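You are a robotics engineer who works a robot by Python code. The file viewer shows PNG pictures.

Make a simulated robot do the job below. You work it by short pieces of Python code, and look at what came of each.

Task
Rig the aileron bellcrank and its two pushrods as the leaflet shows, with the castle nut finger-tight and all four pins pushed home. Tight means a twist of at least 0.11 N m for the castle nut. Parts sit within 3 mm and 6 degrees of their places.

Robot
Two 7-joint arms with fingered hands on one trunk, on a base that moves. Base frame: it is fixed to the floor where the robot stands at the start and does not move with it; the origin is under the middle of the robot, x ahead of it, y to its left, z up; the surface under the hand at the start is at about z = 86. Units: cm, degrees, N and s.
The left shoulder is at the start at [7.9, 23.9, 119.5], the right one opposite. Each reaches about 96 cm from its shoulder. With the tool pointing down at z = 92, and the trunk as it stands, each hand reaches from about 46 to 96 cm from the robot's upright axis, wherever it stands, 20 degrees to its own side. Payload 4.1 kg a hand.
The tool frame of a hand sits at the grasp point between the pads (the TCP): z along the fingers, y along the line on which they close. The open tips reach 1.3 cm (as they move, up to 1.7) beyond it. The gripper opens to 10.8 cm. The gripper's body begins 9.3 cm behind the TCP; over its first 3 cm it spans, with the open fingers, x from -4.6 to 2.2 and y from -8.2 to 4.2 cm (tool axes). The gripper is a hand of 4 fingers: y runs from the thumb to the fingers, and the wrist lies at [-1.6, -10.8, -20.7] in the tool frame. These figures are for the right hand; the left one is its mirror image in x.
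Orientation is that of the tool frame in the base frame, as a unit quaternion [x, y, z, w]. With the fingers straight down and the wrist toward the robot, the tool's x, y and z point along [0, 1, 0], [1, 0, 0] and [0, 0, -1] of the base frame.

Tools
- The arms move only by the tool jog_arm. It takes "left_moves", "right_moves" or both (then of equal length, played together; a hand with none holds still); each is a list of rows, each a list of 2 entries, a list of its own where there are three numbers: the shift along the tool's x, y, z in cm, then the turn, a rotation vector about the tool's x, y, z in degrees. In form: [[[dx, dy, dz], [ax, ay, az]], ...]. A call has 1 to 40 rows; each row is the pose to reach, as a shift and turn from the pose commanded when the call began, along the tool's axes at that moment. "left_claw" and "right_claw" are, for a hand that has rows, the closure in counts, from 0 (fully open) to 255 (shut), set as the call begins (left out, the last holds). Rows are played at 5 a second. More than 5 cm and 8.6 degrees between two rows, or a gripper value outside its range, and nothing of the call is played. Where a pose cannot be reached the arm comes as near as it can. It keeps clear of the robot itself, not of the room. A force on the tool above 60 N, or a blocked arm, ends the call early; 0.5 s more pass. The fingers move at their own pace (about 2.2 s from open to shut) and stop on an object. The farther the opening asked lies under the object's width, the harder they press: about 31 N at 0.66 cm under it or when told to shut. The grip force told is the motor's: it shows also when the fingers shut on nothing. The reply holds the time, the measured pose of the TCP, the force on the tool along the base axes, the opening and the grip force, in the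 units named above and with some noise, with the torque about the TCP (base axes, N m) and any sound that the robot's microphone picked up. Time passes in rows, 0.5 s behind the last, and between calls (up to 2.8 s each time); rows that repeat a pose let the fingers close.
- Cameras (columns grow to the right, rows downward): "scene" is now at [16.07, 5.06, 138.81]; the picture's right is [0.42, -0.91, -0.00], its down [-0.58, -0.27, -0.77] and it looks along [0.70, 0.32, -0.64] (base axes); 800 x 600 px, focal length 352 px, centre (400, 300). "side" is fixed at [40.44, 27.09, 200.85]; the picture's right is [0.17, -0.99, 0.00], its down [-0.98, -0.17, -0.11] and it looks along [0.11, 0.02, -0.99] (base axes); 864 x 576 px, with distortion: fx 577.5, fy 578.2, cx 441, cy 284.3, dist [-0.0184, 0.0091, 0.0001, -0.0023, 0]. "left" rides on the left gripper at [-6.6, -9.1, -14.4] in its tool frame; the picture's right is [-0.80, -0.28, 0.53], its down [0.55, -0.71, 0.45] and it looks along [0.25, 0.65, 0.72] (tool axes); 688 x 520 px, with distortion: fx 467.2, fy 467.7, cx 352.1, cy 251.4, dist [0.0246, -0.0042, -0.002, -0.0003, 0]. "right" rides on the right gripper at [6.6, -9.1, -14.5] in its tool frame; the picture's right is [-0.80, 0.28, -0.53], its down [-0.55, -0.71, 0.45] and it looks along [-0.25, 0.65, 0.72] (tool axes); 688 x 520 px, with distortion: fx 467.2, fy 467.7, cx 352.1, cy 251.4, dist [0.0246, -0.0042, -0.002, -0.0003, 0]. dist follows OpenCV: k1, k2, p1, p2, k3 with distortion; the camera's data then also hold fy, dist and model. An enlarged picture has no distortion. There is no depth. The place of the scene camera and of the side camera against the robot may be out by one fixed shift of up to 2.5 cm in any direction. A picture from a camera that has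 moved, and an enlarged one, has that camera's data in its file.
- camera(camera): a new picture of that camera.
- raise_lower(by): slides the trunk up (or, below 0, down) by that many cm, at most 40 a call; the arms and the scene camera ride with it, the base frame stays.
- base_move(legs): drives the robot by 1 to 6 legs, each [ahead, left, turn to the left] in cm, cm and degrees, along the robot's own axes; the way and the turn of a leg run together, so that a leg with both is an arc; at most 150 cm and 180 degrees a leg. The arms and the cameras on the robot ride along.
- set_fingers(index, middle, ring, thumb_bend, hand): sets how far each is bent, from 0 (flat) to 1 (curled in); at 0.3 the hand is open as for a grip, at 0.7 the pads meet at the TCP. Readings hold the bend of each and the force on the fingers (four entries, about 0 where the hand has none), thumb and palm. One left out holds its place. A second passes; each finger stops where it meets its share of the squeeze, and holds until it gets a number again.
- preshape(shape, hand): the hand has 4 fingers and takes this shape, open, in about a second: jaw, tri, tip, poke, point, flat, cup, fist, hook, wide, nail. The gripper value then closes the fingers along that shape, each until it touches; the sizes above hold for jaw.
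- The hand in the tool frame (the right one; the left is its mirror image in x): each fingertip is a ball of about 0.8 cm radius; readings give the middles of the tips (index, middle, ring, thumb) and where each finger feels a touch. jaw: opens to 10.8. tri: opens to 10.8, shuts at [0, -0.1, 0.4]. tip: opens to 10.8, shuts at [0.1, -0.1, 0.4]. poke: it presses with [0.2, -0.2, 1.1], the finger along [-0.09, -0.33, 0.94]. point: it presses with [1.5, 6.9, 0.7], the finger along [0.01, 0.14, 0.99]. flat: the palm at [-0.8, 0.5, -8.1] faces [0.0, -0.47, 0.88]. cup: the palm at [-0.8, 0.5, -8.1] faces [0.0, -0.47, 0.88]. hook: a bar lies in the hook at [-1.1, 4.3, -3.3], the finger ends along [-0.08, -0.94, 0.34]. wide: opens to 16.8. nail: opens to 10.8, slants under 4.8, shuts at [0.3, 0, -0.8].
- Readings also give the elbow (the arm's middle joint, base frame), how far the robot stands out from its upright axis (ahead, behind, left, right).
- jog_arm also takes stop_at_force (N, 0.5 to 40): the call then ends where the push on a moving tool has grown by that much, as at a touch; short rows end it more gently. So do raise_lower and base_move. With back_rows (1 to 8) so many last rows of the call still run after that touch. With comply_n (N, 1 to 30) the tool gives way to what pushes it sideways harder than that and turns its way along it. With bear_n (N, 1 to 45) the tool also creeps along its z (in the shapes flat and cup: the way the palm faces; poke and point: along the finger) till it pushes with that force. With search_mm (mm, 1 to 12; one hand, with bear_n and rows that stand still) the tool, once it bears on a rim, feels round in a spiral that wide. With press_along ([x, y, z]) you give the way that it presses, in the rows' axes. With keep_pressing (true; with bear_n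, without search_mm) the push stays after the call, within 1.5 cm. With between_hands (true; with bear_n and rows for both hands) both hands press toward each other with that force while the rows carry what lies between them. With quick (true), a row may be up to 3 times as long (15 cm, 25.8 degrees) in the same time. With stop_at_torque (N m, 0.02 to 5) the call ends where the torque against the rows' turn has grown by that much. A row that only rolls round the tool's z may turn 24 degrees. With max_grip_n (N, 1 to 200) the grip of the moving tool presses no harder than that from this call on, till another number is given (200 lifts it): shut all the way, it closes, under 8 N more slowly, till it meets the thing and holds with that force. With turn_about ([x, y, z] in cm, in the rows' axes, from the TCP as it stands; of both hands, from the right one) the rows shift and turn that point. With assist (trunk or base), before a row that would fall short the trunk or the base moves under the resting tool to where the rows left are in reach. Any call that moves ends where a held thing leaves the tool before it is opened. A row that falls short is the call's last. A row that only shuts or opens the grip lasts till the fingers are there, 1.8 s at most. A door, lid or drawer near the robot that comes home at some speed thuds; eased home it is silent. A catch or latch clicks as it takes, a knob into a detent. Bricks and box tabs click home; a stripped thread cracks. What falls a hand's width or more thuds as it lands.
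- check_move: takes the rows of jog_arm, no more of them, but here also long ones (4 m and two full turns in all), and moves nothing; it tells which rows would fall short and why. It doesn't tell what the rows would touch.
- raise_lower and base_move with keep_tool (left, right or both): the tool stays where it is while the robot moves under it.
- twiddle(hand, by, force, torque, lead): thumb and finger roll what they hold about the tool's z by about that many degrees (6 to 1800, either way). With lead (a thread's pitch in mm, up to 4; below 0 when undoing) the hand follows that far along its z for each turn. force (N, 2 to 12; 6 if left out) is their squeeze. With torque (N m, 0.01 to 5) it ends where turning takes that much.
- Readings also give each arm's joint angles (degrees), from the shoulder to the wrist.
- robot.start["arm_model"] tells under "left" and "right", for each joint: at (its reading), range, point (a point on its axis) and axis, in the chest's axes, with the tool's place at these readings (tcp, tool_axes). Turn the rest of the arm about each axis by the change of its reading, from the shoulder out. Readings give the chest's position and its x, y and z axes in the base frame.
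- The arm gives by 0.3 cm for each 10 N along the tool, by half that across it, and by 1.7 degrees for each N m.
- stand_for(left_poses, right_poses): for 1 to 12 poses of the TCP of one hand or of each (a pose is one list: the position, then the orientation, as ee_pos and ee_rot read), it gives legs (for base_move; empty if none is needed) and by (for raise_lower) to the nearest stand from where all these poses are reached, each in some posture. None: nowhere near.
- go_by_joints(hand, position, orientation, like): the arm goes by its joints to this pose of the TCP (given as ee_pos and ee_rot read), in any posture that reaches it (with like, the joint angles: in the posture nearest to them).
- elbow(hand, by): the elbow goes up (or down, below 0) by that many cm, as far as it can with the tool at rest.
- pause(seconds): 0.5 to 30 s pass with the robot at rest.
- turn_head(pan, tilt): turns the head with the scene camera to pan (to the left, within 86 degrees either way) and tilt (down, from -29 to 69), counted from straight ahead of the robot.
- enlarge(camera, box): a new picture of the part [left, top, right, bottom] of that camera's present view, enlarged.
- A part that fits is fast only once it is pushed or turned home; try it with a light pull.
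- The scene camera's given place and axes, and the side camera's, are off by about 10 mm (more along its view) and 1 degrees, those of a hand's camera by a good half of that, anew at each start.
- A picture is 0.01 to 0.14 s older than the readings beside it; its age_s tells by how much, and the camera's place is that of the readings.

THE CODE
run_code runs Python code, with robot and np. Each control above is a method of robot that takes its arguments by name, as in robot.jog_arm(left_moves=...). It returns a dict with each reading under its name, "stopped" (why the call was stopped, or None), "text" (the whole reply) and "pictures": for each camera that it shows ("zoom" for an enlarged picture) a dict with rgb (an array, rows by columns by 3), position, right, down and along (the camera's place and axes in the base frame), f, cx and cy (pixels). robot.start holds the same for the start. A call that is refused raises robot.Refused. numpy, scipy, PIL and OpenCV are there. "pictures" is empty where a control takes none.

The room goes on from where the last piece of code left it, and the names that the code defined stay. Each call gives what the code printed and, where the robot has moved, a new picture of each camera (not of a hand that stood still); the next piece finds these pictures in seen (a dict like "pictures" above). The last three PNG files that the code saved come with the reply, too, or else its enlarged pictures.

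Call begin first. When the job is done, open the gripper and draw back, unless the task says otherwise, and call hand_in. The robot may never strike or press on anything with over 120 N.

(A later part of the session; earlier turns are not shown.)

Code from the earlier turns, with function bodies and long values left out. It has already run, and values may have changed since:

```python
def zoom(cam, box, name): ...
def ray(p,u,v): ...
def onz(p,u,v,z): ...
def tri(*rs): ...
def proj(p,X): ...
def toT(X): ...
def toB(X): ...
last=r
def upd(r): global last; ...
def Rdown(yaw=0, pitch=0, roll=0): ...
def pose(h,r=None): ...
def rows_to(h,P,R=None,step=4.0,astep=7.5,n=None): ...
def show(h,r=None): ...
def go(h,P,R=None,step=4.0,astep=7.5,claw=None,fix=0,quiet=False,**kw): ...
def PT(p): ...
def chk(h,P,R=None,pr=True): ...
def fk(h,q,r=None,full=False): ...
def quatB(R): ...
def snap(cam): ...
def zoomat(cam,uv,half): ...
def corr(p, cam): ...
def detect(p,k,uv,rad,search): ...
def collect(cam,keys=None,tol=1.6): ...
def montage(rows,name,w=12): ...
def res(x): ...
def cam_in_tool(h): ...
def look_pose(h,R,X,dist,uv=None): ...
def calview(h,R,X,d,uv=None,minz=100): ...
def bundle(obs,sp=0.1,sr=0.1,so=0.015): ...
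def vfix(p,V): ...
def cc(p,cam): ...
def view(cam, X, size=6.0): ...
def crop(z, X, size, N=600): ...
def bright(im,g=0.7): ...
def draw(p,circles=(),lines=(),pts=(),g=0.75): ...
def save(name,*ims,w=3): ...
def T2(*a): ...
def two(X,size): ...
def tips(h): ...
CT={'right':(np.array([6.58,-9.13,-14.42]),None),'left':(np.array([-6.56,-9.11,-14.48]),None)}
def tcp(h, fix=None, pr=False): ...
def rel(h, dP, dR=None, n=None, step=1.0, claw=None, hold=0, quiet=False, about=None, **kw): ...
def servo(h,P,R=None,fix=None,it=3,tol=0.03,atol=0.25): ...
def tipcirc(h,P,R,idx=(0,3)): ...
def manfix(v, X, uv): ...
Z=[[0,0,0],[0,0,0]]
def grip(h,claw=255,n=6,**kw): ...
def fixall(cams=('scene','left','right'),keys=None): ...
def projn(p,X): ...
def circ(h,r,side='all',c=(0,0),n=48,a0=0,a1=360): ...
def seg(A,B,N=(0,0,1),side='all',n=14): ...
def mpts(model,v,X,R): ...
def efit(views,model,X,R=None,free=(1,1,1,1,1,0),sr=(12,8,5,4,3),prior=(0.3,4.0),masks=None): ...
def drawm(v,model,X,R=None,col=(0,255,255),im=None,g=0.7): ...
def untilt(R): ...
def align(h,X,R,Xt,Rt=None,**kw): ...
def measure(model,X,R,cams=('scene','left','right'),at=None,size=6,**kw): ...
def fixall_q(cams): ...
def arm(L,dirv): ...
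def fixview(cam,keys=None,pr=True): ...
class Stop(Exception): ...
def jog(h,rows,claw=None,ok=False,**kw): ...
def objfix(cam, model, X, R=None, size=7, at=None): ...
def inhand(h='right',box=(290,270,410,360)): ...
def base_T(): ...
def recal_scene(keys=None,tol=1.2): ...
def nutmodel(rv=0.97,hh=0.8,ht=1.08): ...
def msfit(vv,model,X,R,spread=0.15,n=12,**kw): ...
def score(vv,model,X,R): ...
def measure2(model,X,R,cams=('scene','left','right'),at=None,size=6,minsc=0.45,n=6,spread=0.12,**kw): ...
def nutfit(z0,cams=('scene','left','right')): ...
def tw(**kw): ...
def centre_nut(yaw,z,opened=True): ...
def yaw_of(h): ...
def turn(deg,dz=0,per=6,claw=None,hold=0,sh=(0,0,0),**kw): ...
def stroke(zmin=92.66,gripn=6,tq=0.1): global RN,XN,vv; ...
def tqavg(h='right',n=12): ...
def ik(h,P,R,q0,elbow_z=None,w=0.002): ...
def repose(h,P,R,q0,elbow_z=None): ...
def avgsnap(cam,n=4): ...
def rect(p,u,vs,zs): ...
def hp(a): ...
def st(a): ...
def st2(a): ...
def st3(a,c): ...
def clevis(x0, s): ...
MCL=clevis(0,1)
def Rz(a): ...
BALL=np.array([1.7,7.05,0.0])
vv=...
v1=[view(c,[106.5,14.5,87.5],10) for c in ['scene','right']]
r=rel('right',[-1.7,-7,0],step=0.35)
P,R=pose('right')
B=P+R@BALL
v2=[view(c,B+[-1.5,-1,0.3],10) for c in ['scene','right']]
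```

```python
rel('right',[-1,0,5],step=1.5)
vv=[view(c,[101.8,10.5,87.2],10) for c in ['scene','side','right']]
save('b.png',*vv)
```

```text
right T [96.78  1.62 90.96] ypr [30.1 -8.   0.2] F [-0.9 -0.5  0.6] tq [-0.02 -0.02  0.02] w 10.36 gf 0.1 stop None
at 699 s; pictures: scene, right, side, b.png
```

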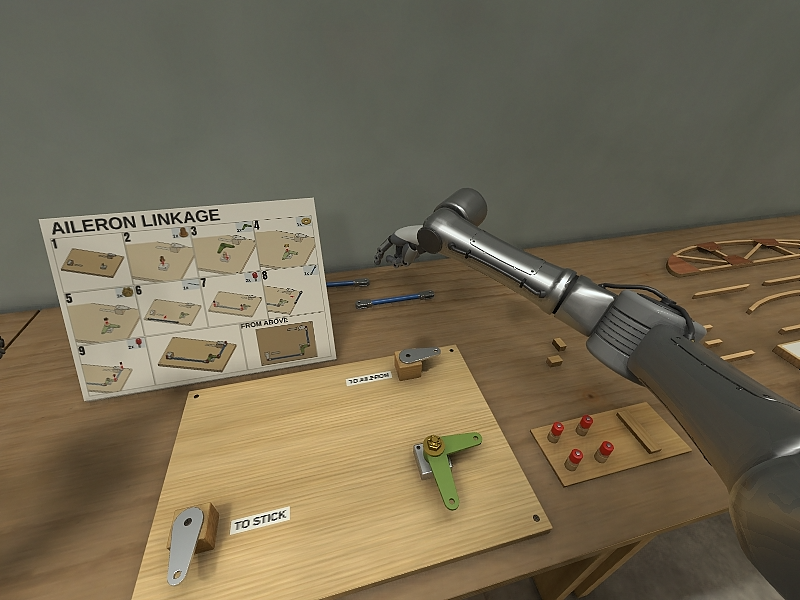

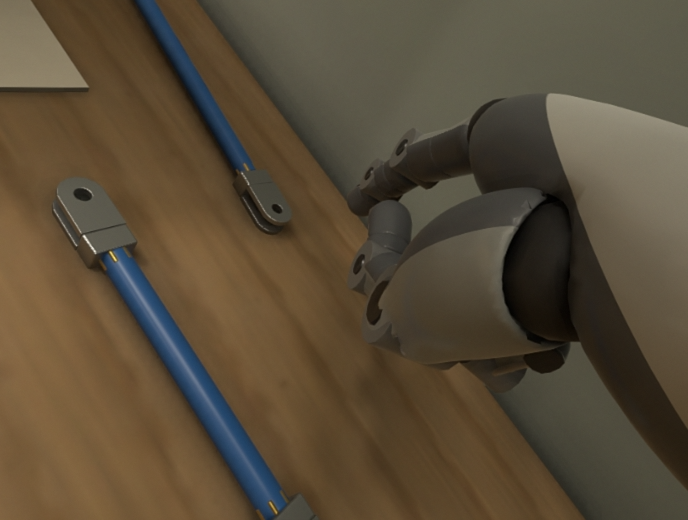

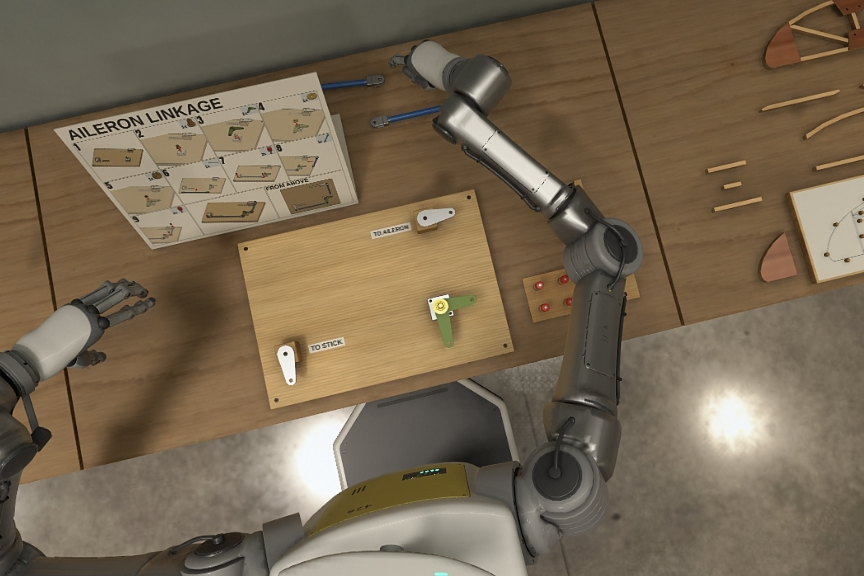

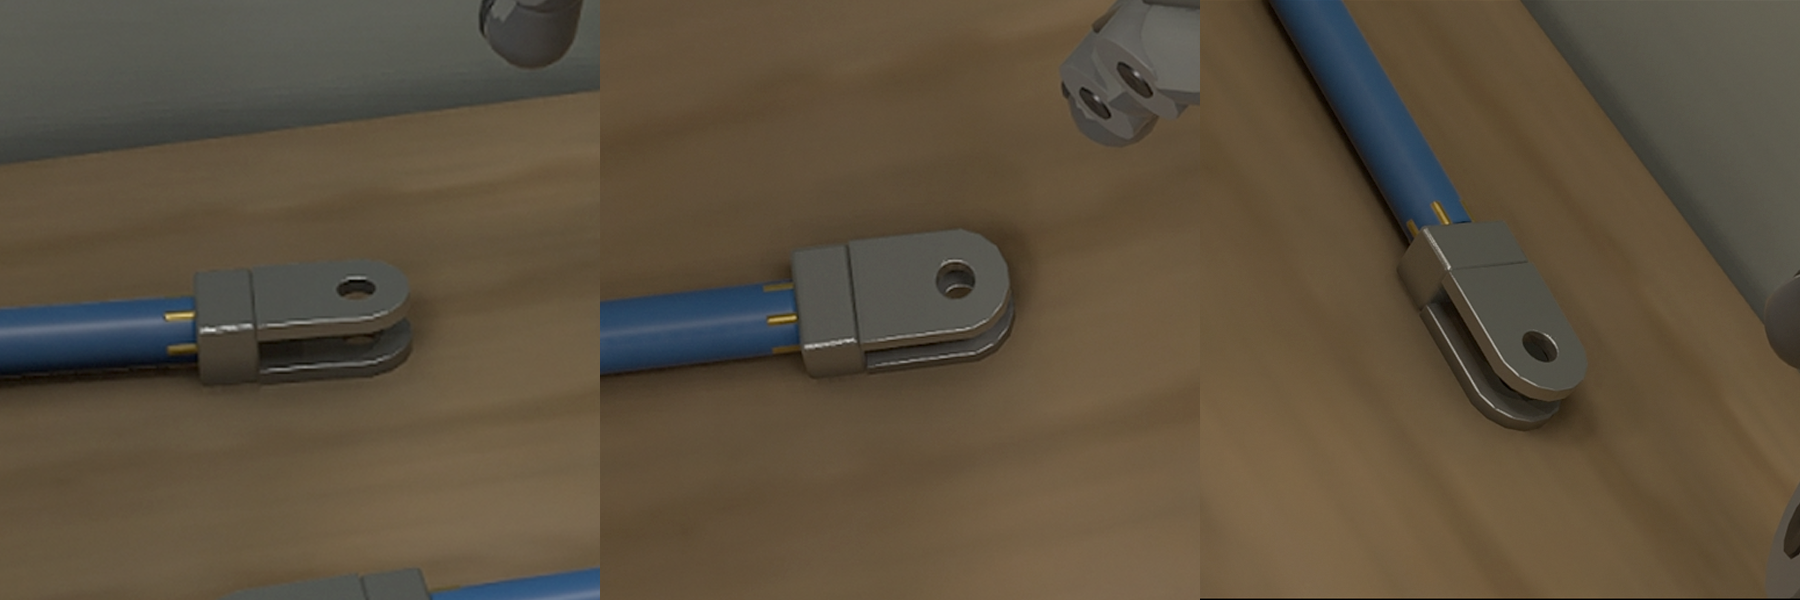

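```python
X=T2(vv[0],(356,288),vv[1],(355,279),vv[2],(340,347))
XL,RL=efit(vv,MCL,X,Rz(-98),free=(1,1,1,0,0,1))
ax=-RL[:,0]
G=XL+ax*3.8; G[2]=86.85
upd(robot.preshape(shape='tip',hand='right'))
grip('right',175,4)
Rp=Rdown(-2,0,16)
PIN=np.array([0.1,0.05,0.35])
r=chk('right',G-Rp@PIN,Rp)
print('cam',G-Rp@PIN+Rp@CT['right'][0])
if 'short' not in r['text']:
    go('right',G+[0,-1,4.5]-Rp@PIN,Rp,step=1.5,astep=4)
    go('right',G+[0,0,2]-Rp@PIN,Rp,step=1,astep=4)
    vv=[view(c,G+[0,0,1],10) for c in ['scene','side','right']]
    P,R=pose('right')
    save('b.png',*[draw(v,pts=[P+R@t for t in tips('right')]+[G]) for v in vv])
```

```text
[101.978   9.514  87.153] [0.022 0.022 0.025]
fit [102.05    9.588  87.153] rot [ -0.    -0.   -97.19] inl 253 / 312
right T [96.8   1.61 90.92] ypr [30.1 -8.   0.2] F [ 0.  -0.1  0.1] tq [ 0.01 -0.    0.01] w 3.5 gf 0.0 stop None
   tips [[0.06, 2.38, 0.41], [-0.13, -2.46, 0.32]] [0.0, 0.0, 0.1, 0.0, 0.1, 0.1]
every row is in reach
right fingertips at the last pose, as now bent (base frame): [[91.0, 53.9, 86.7], [89.3, 50.7, 91.7], [89.6, 48.7, 92.1], [86.6, 51.9, 86.7]]
cam [ 93.426  15.835 102.834]
right T [102.56  12.34  91.49] ypr [-2.1  0.2 16.3] F [ 0.4  0.2 -0.3] tq [ 0.01 -0.01  0.01] w 3.48 gf 0.1 stop None
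right T [102.65  13.07  89.17] ypr [-2.  -0.2 16. ] F [ 0.8  0.5 -0.1] tq [-0.01  0.02  0.02] w 3.48 gf 0.0 stop None
at 706 s; pictures: scene, right, side, b.png
```

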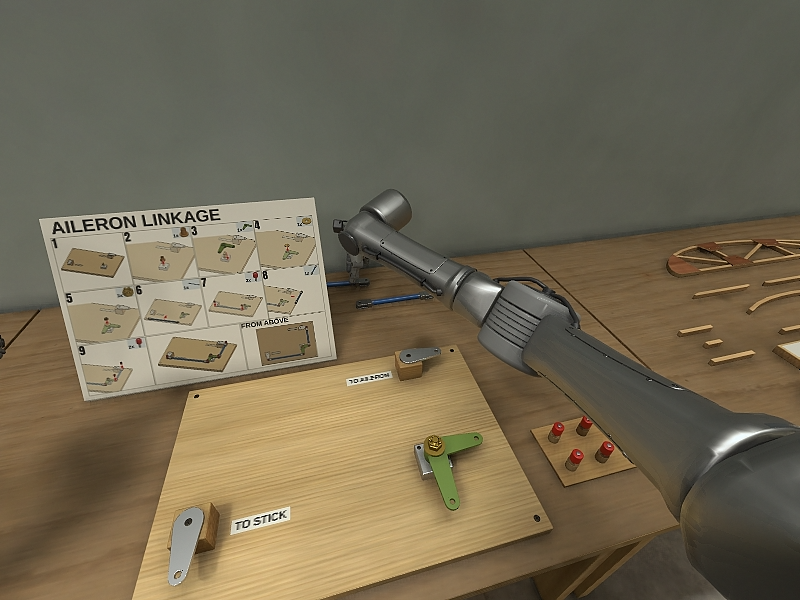

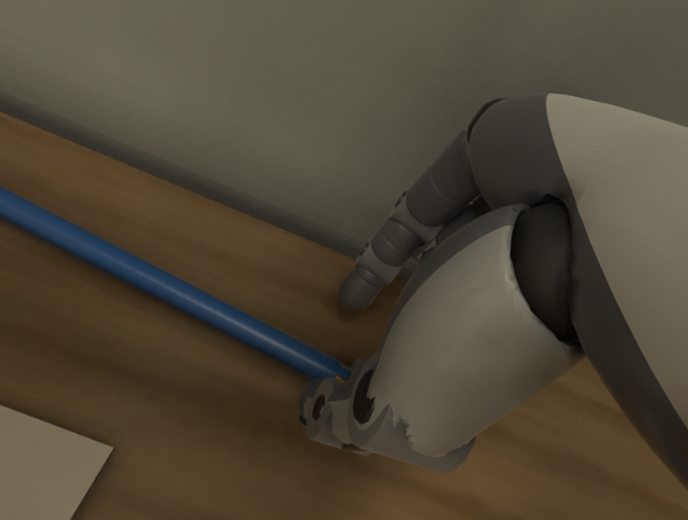

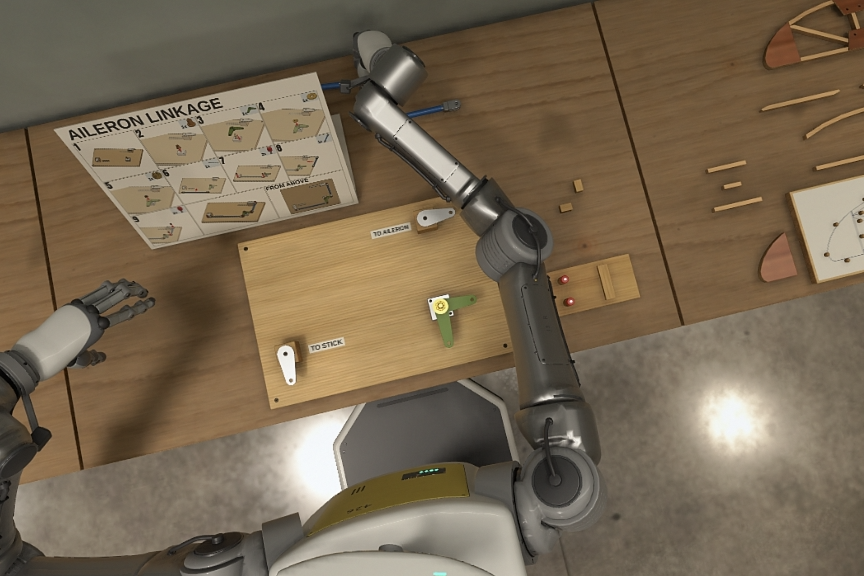

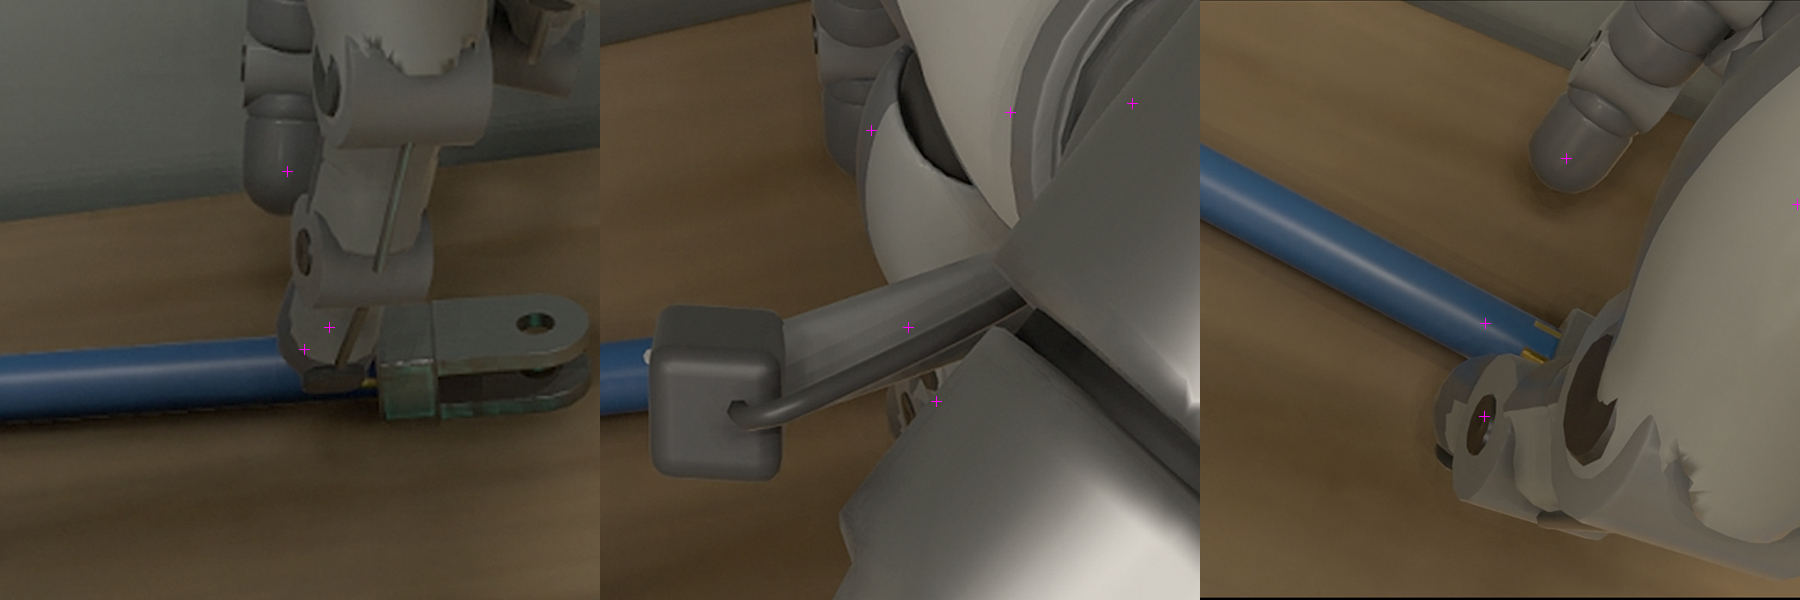

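```python
r=rel('right',[-0.05,0.35,-2.6],step=0.25,stop_at_force=2)
print(r['right_finger forces'])
rel('right',[0,0,0.12],n=1)
grip('right',255,8,max_grip_n=6)
vv=[view(c,G,8) for c in ['scene','right']]
save('b.png',*vv)
```

```text
right T [102.57  13.2   87.36] ypr [-1.9  0.  15.6] F [-0.6  0.7  0.8] tq [0.01 0.06 0.02] w 3.49 gf 0.0 stop stopped in row 10 (right hand): the force on the tool changed by as much as was asked; the commanded pose now lies on the row's line, as far along as the tool got
[0.0, 0.0, 0.0, 0.1, 0.8, 0.0]
right T [102.51  13.05  87.55] ypr [-1.9  0.  15.6] F [-0.7  0.4  0.6] tq [0.   0.05 0.02] w 3.18 gf 0.0 stop None
right T [102.53  13.14  87.65] ypr [-1.9 -0.1 15.6] F [ 0.3 -0.2  0.9] tq [-0.01  0.02 -0.02] w 0.78 gf 5.2 stop None
   tips [[0.14, 0.8, 0.42], [0.05, -1.25, 0.3]] [4.2, 0.0, 0.0, 0.0, 3.1, 0.0]
at 711 s; pictures: scene, right, side, b.png
```

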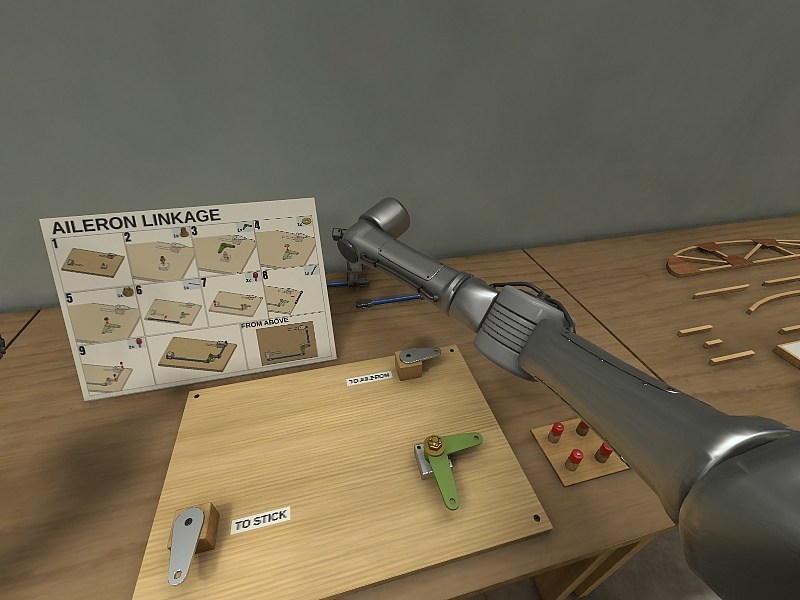

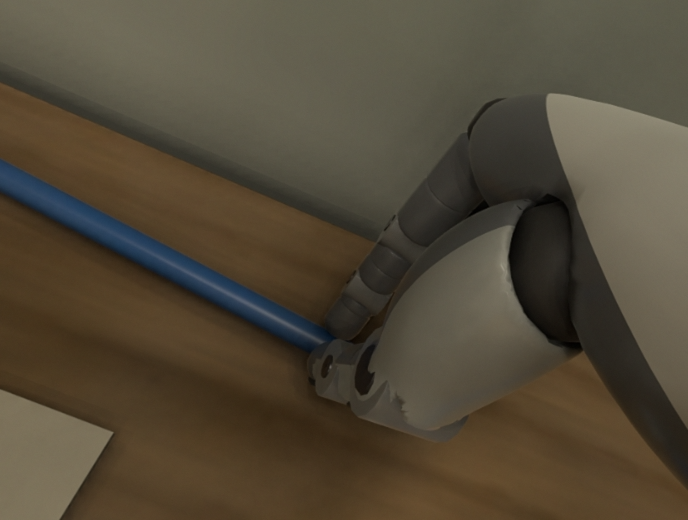

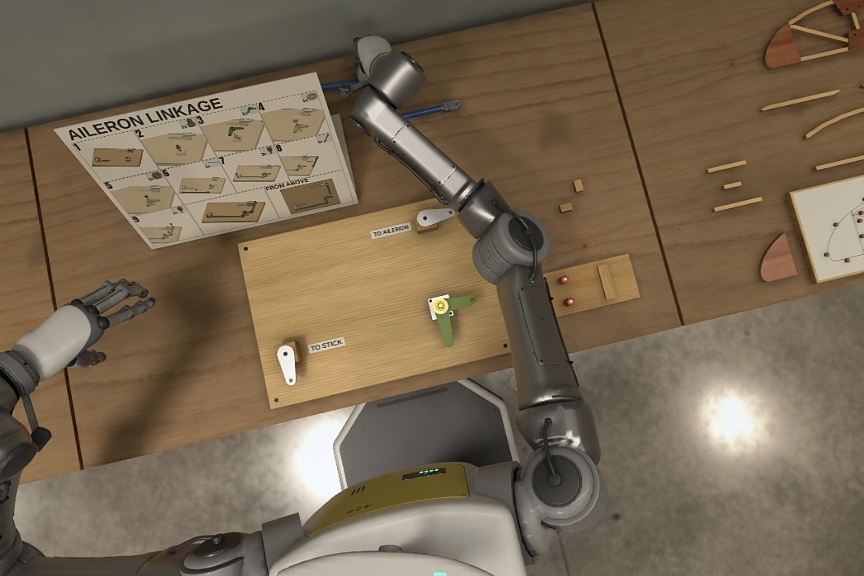

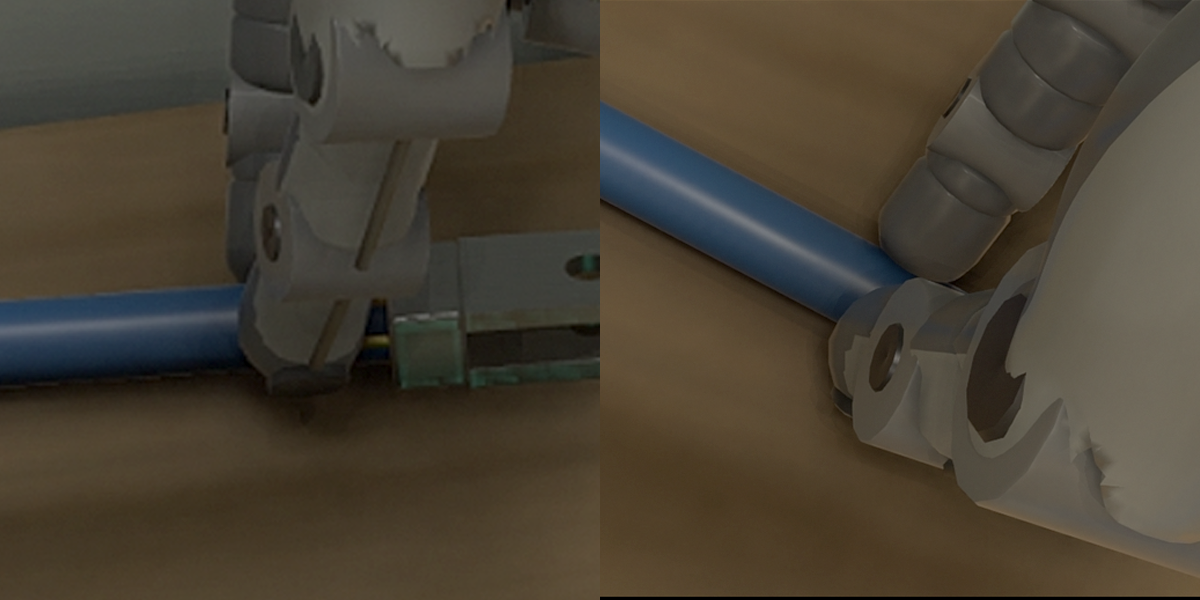

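```python
grip('right',195,3)
r=jog('right',[Z]*6,bear_n=2,press_along=(pose('right')[1].T@[0,0,-1]).tolist()); show('right'); print(r['right_finger forces'])
grip('right',255,8,max_grip_n=6)
v1=[view(c,G,8) for c in ['scene','right']]
rel('right',-ax*4+[0,0,0.1],step=0.4); print(last['right_finger forces'])
v2=[view(c,G-ax*4,8) for c in ['scene','right']]
save('b.png',*v1,*v2,w=2)
```

```text
right T [102.56  13.07  87.5 ] ypr [-1.9 -0.1 15.6] F [0.  0.1 0.9] tq [0.01 0.02 0.  ] w 2.64 gf 0.1 stop None
   tips [[-0.01, 2.1, 0.4], [-0.07, -2.18, 0.25]] [0.0, 0.1, 0.0, 0.0, 0.0, 0.0]
right T [102.43  13.07  87.4 ] ypr [-1.9  0.  15.6] F [-0.1 -0.2  1.5] tq [-0.02  0.07  0.03] w 2.64 gf 0.1 stop None
[0.0, 0.0, 0.0, 0.0, 2.6, 0.0]
right T [102.43  13.17  87.29] ypr [-1.9  0.  15.6] F [-0.5 -0.3  2.9] tq [-0.01  0.04 -0.03] w 0.82 gf 5.5 stop None
   tips [[0.11, 0.9, 0.42], [-0.01, -1.26, 0.34]] [5.0, 0.0, 0.1, 0.0, 5.5, 0.0]
right T [101.99   9.27  87.54] ypr [-1.9 -0.1 15.6] F [0.2 1.1 0.5] tq [ 0.01 -0.03  0.04] w 0.86 gf 4.2 stop None
[3.7, 0.0, 0.1, 0.0, 3.6, 0.0]
at 720 s; pictures: scene, right, side, b.png
```

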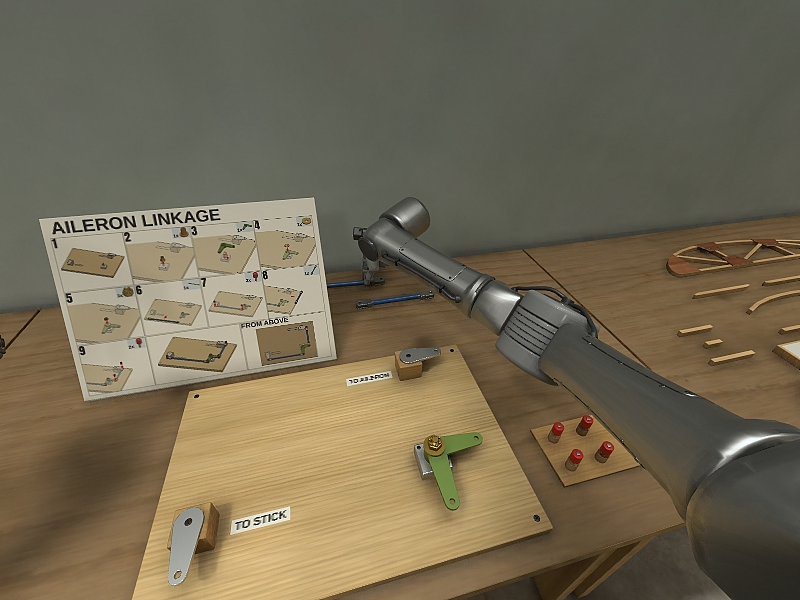

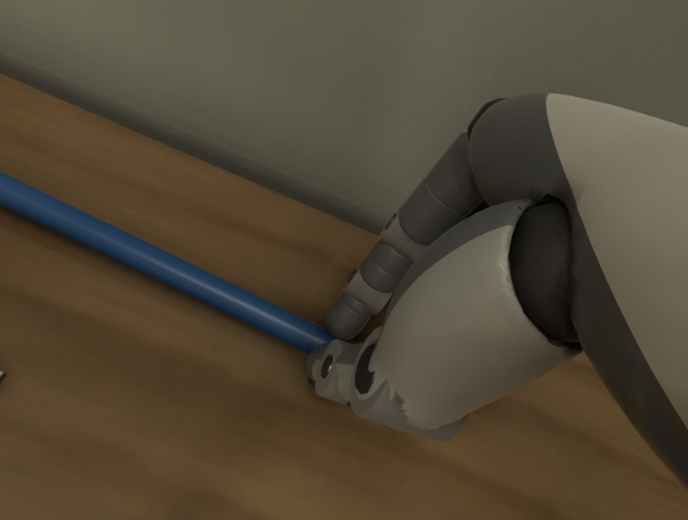

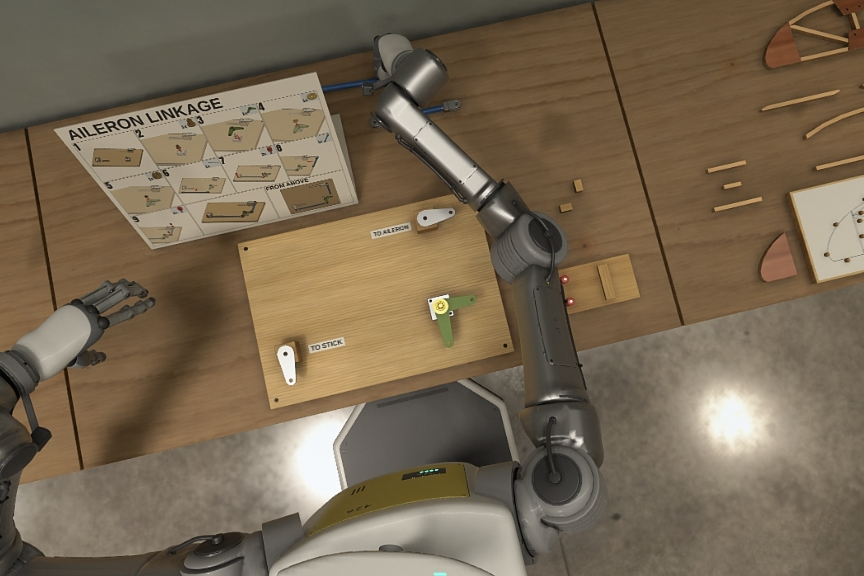

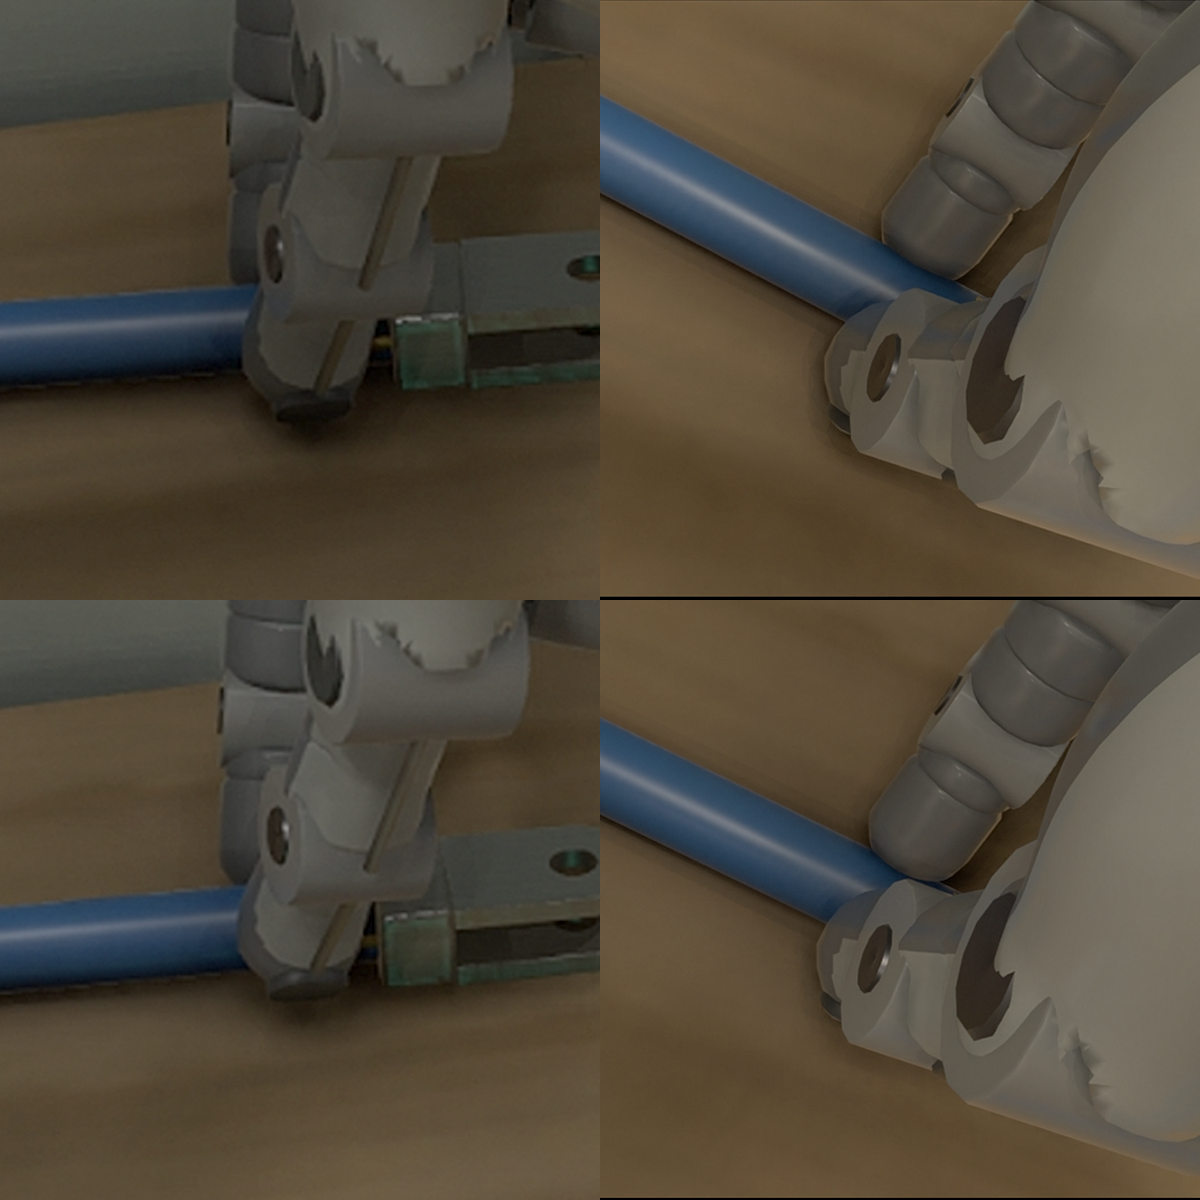

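```python
for k in range(2):
    P,R=pose('right')
    rel('right',[-0.55,-8,87.42-P[2]],step=0.5); print(last['right_finger forces'])
P,R=pose('right')
v2=[view(c,P,8) for c in ['scene','right']]
save('b.png',*v2,w=2)
```

```text
right T [101.47   1.34  87.81] ypr [-1.8 -0.5 15.6] F [0.9 2.6 8.6] tq [ 0.01  0.01 -0.02] w 0.53 gf 5.4 stop None
[6.2, 0.0, 0.0, 0.0, 7.7, 0.0]
right T [100.96  -6.85  87.73] ypr [-1.9 -0.6 15.8] F [-0.7  3.8 17.4] tq [ 0.02  0.05 -0.03] w 0.55 gf 5.0 stop None
[10.3, 0.0, 0.0, 0.1, 12.6, 0.1]
at 728 s; pictures: scene, right, side, b.png
```

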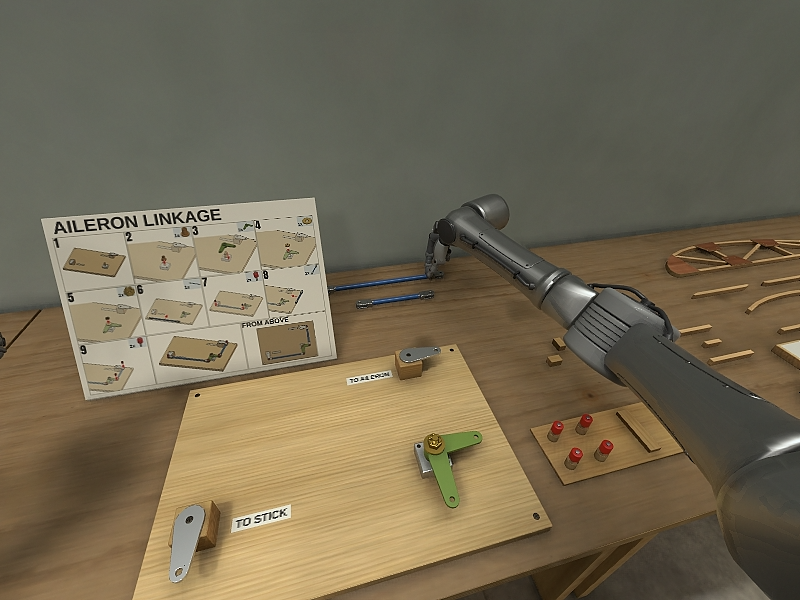

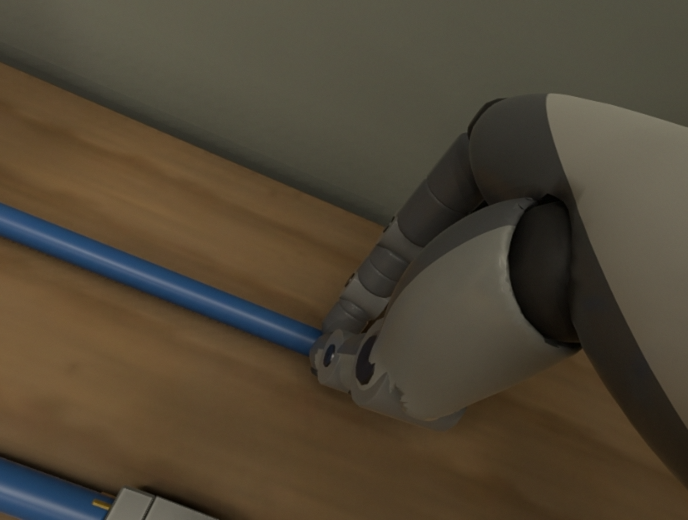

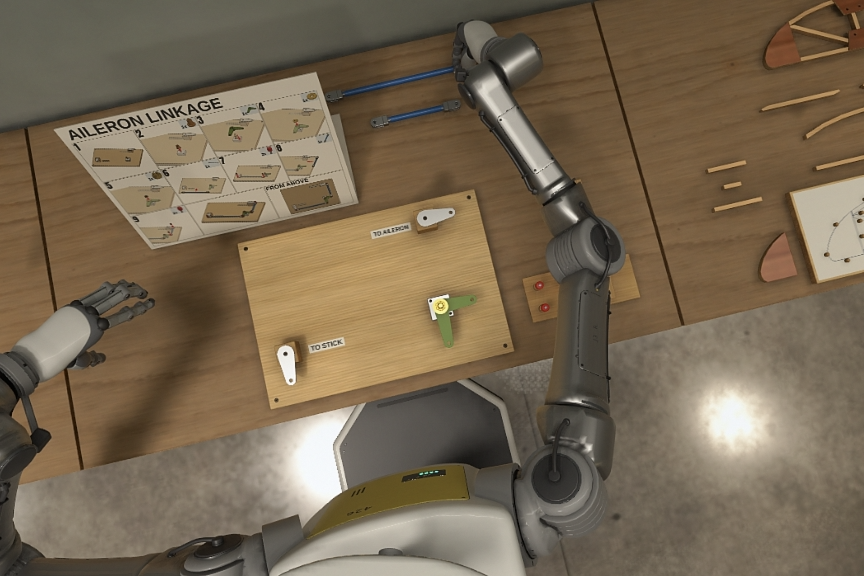

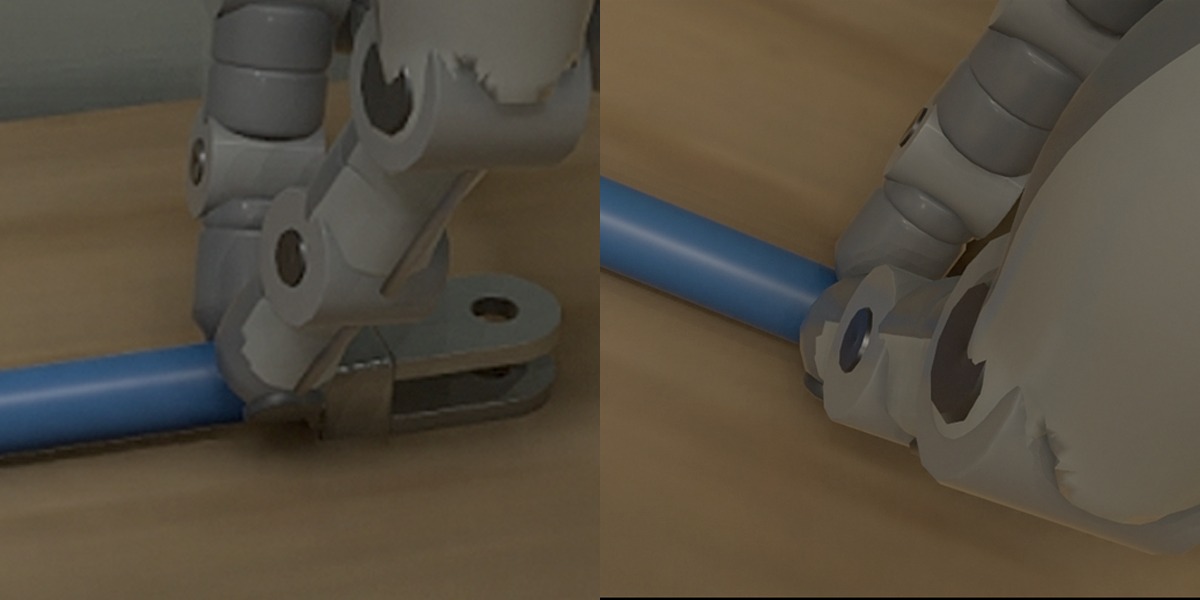

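```python
rel('right',[0,0,0.45],n=2,claw=180,hold=2)
rel('right',[0,0,5],step=1.2)
go('right',[98,-2,99],Rdown(0),step=2,astep=4)
vR=[view(c,[100.9,-9.5,87.2],9) for c in ['scene','side']]
vL=[view(c,[101.5,18,87.2],9) for c in ['scene','side','right']]
save('b.png',*vR,*vL)
```

```text
right T [100.95  -7.    87.4 ] ypr [-2.  -0.2 15.6] F [1.  1.5 6.2] tq [0.01 0.06 0.01] w 3.22 gf 0.0 stop None
right T [100.72  -6.92  92.36] ypr [-2.  -0.2 15.6] F [-0.9  0.  -0.2] tq [-0.01  0.01  0.04] w 2.98 gf 0.0 stop None
right T [98.12 -1.81 98.8 ] ypr [-0.1 -0.2  0.1] F [ 0.2 -0.1  0.5] tq [-0.01  0.02  0.01] w 2.98 gf 0.1 stop None
at 732 s; pictures: scene, right, side, b.png
```

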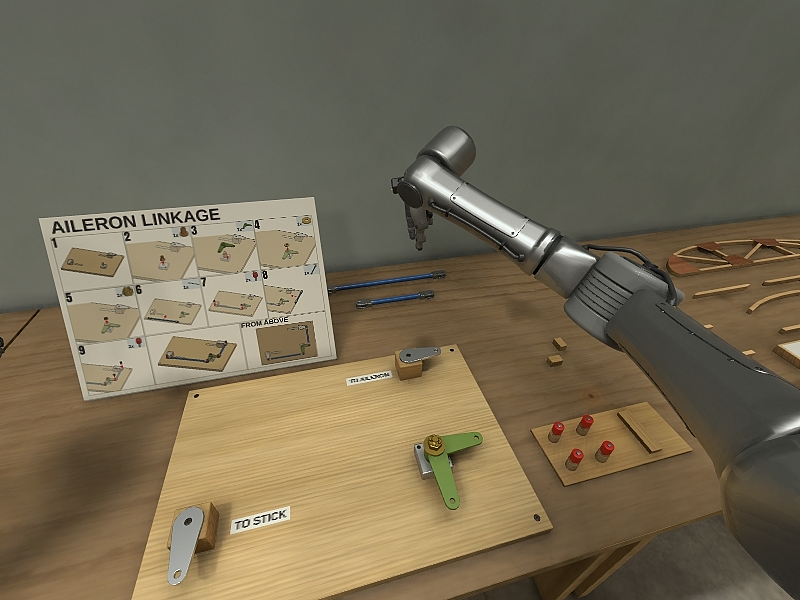

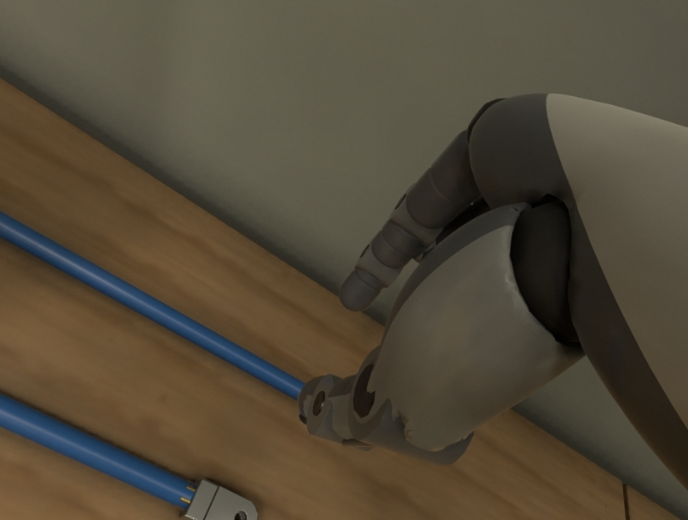

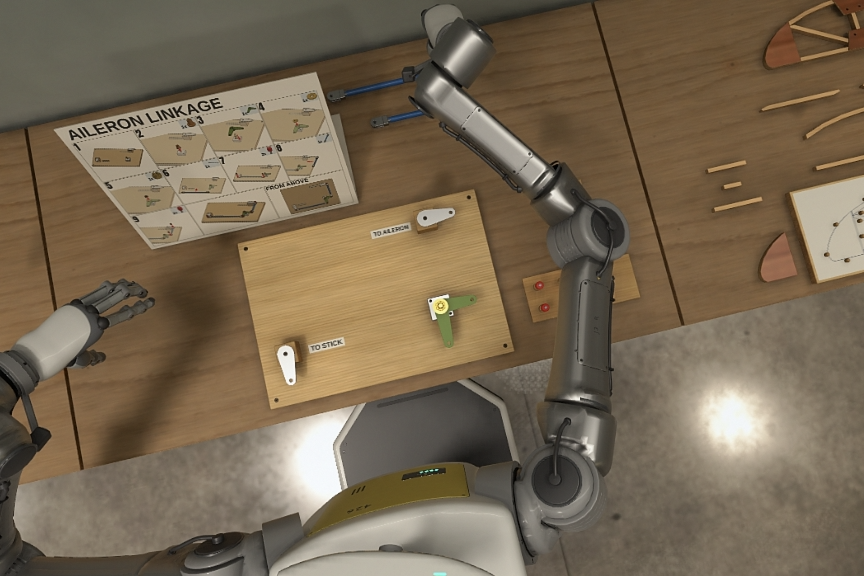

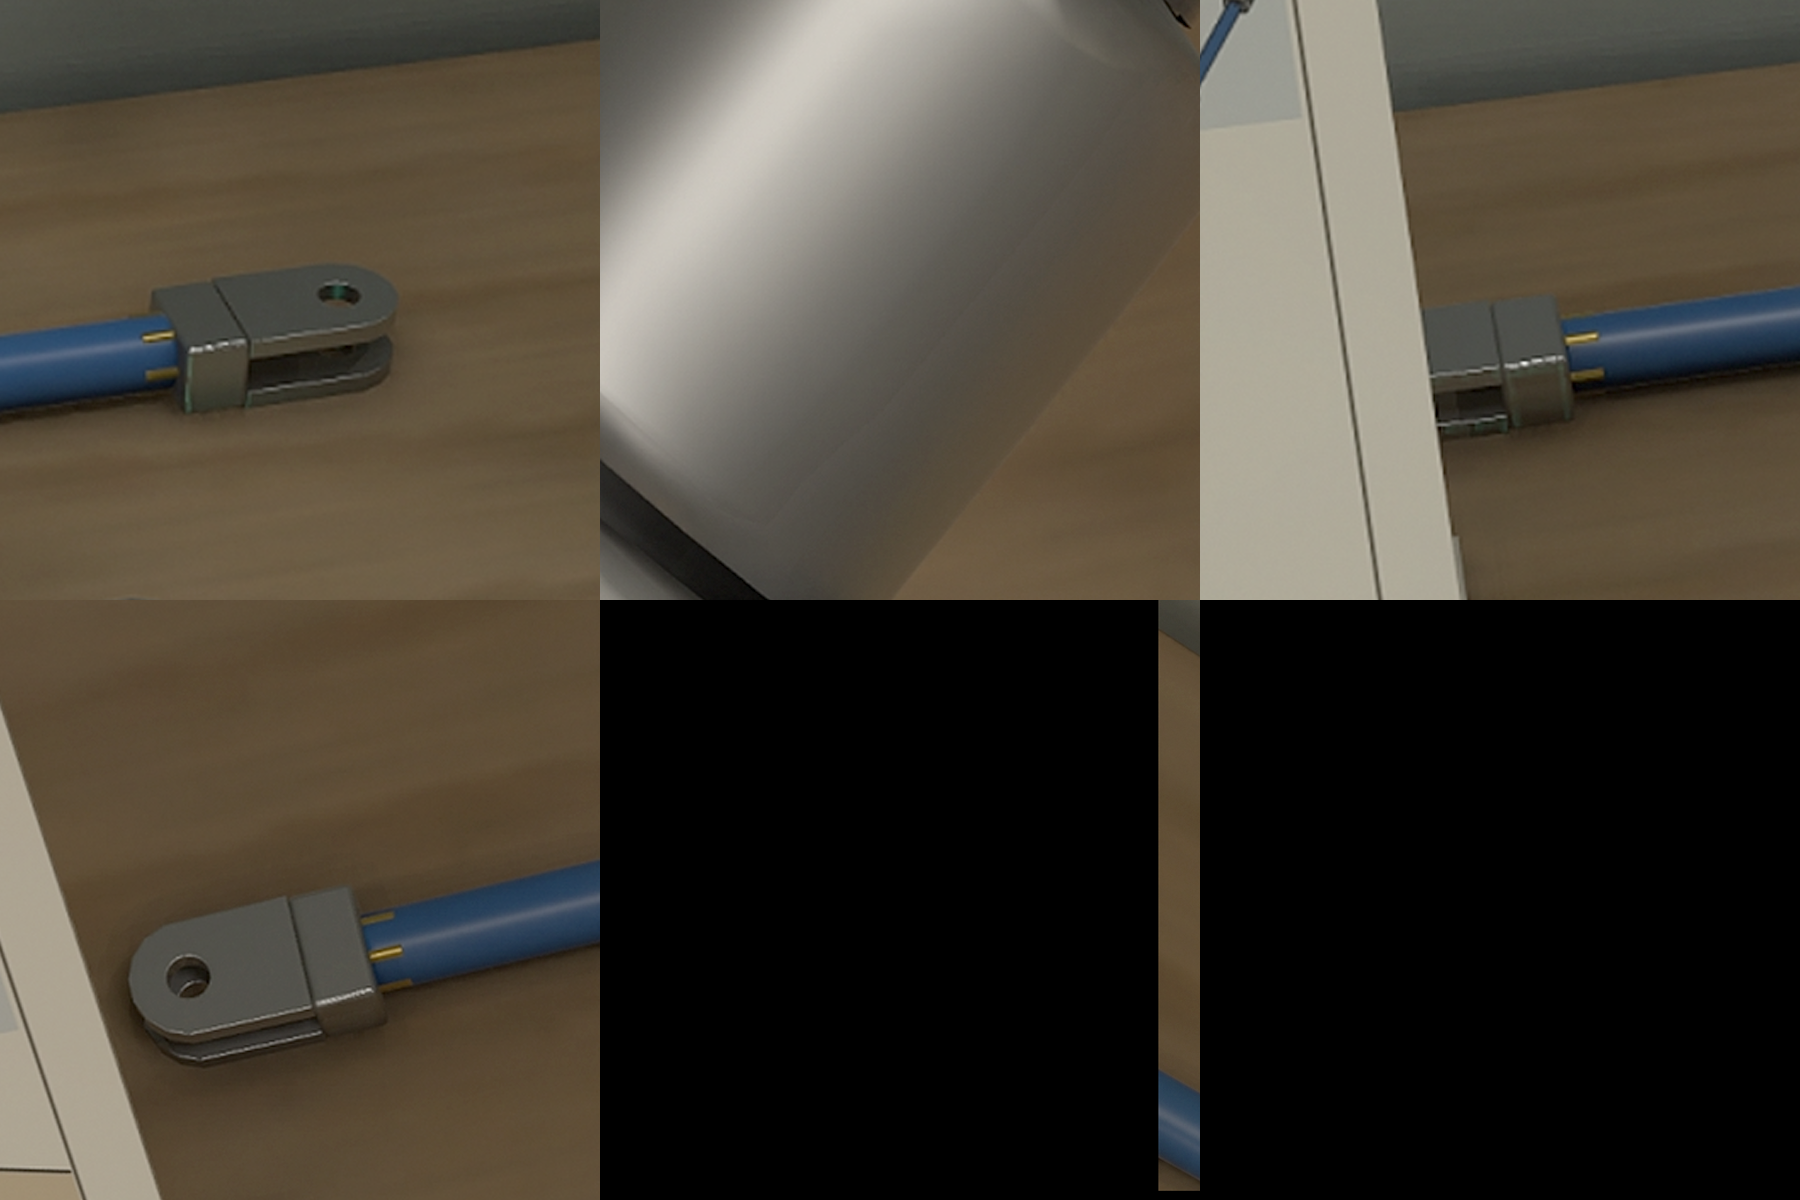

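```python
A=onz(vR[0],339,293,87.16); Bq=onz(vL[1],188,375,87.16); print(A,Bq,np.linalg.norm(A-Bq))
C=(A+Bq)/2; ax=(Bq-A)/np.linalg.norm(Bq-A); yaw=np.degrees(np.arctan2(-ax[0],ax[1])); print(C,yaw)
upd(robot.preshape(shape='nail',hand='right'))
grip('right',190,5)
NP=np.array([0.15,0.1,0.0])
Rp=Rdown(yaw)
r=chk('right',[C[0],C[1],86.1]-Rp@NP,Rp)
if 'short' not in r['text']:
    go('right',[C[0],C[1],88.3]-Rp@NP,Rp,step=1.5,astep=4)
    vv=[view(c,C+[0,0,0.7],8) for c in ['scene','right']]
    P,R=pose('right')
    save('b.png',*[draw(v,pts=[P+R@t for t in tips('right')[[0,3]]],lines=[(C-[0,0,.6]-ax*3,C-[0,0,.6]+ax*3)]) for v in vv])
```

```text
[101.012 -10.163  87.16 ] [100.745  19.883  87.16 ] 30.04733118061673
[100.879   4.86   87.16 ] 0.509838322615563
right T [98.09 -1.8  98.85] ypr [-0.1 -0.2  0.3] F [ 0.1 -0.  -0.2] tq [ 0.01 -0.03  0.03] w 2.69 gf 0.1 stop None
   tips [[0.2, 2.11, -0.82], [-0.03, -2.22, -0.88]] [0.1, 0.1, 0.1, 0.0, 0.1, 0.0]
every row is in reach
right fingertips at the last pose, as now bent (base frame): [[92.4, 45.3, 87.0], [90.6, 43.3, 91.3], [91.0, 41.5, 92.2], [88.6, 43.4, 87.1]]
right T [100.71   4.67  88.29] ypr [0.4 0.1 0.2] F [0.5 0.8 1.1] tq [ 0.03 -0.    0.  ] w 2.69 gf 0.1 stop None
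at 738 s; pictures: scene, right, side, b.png
```

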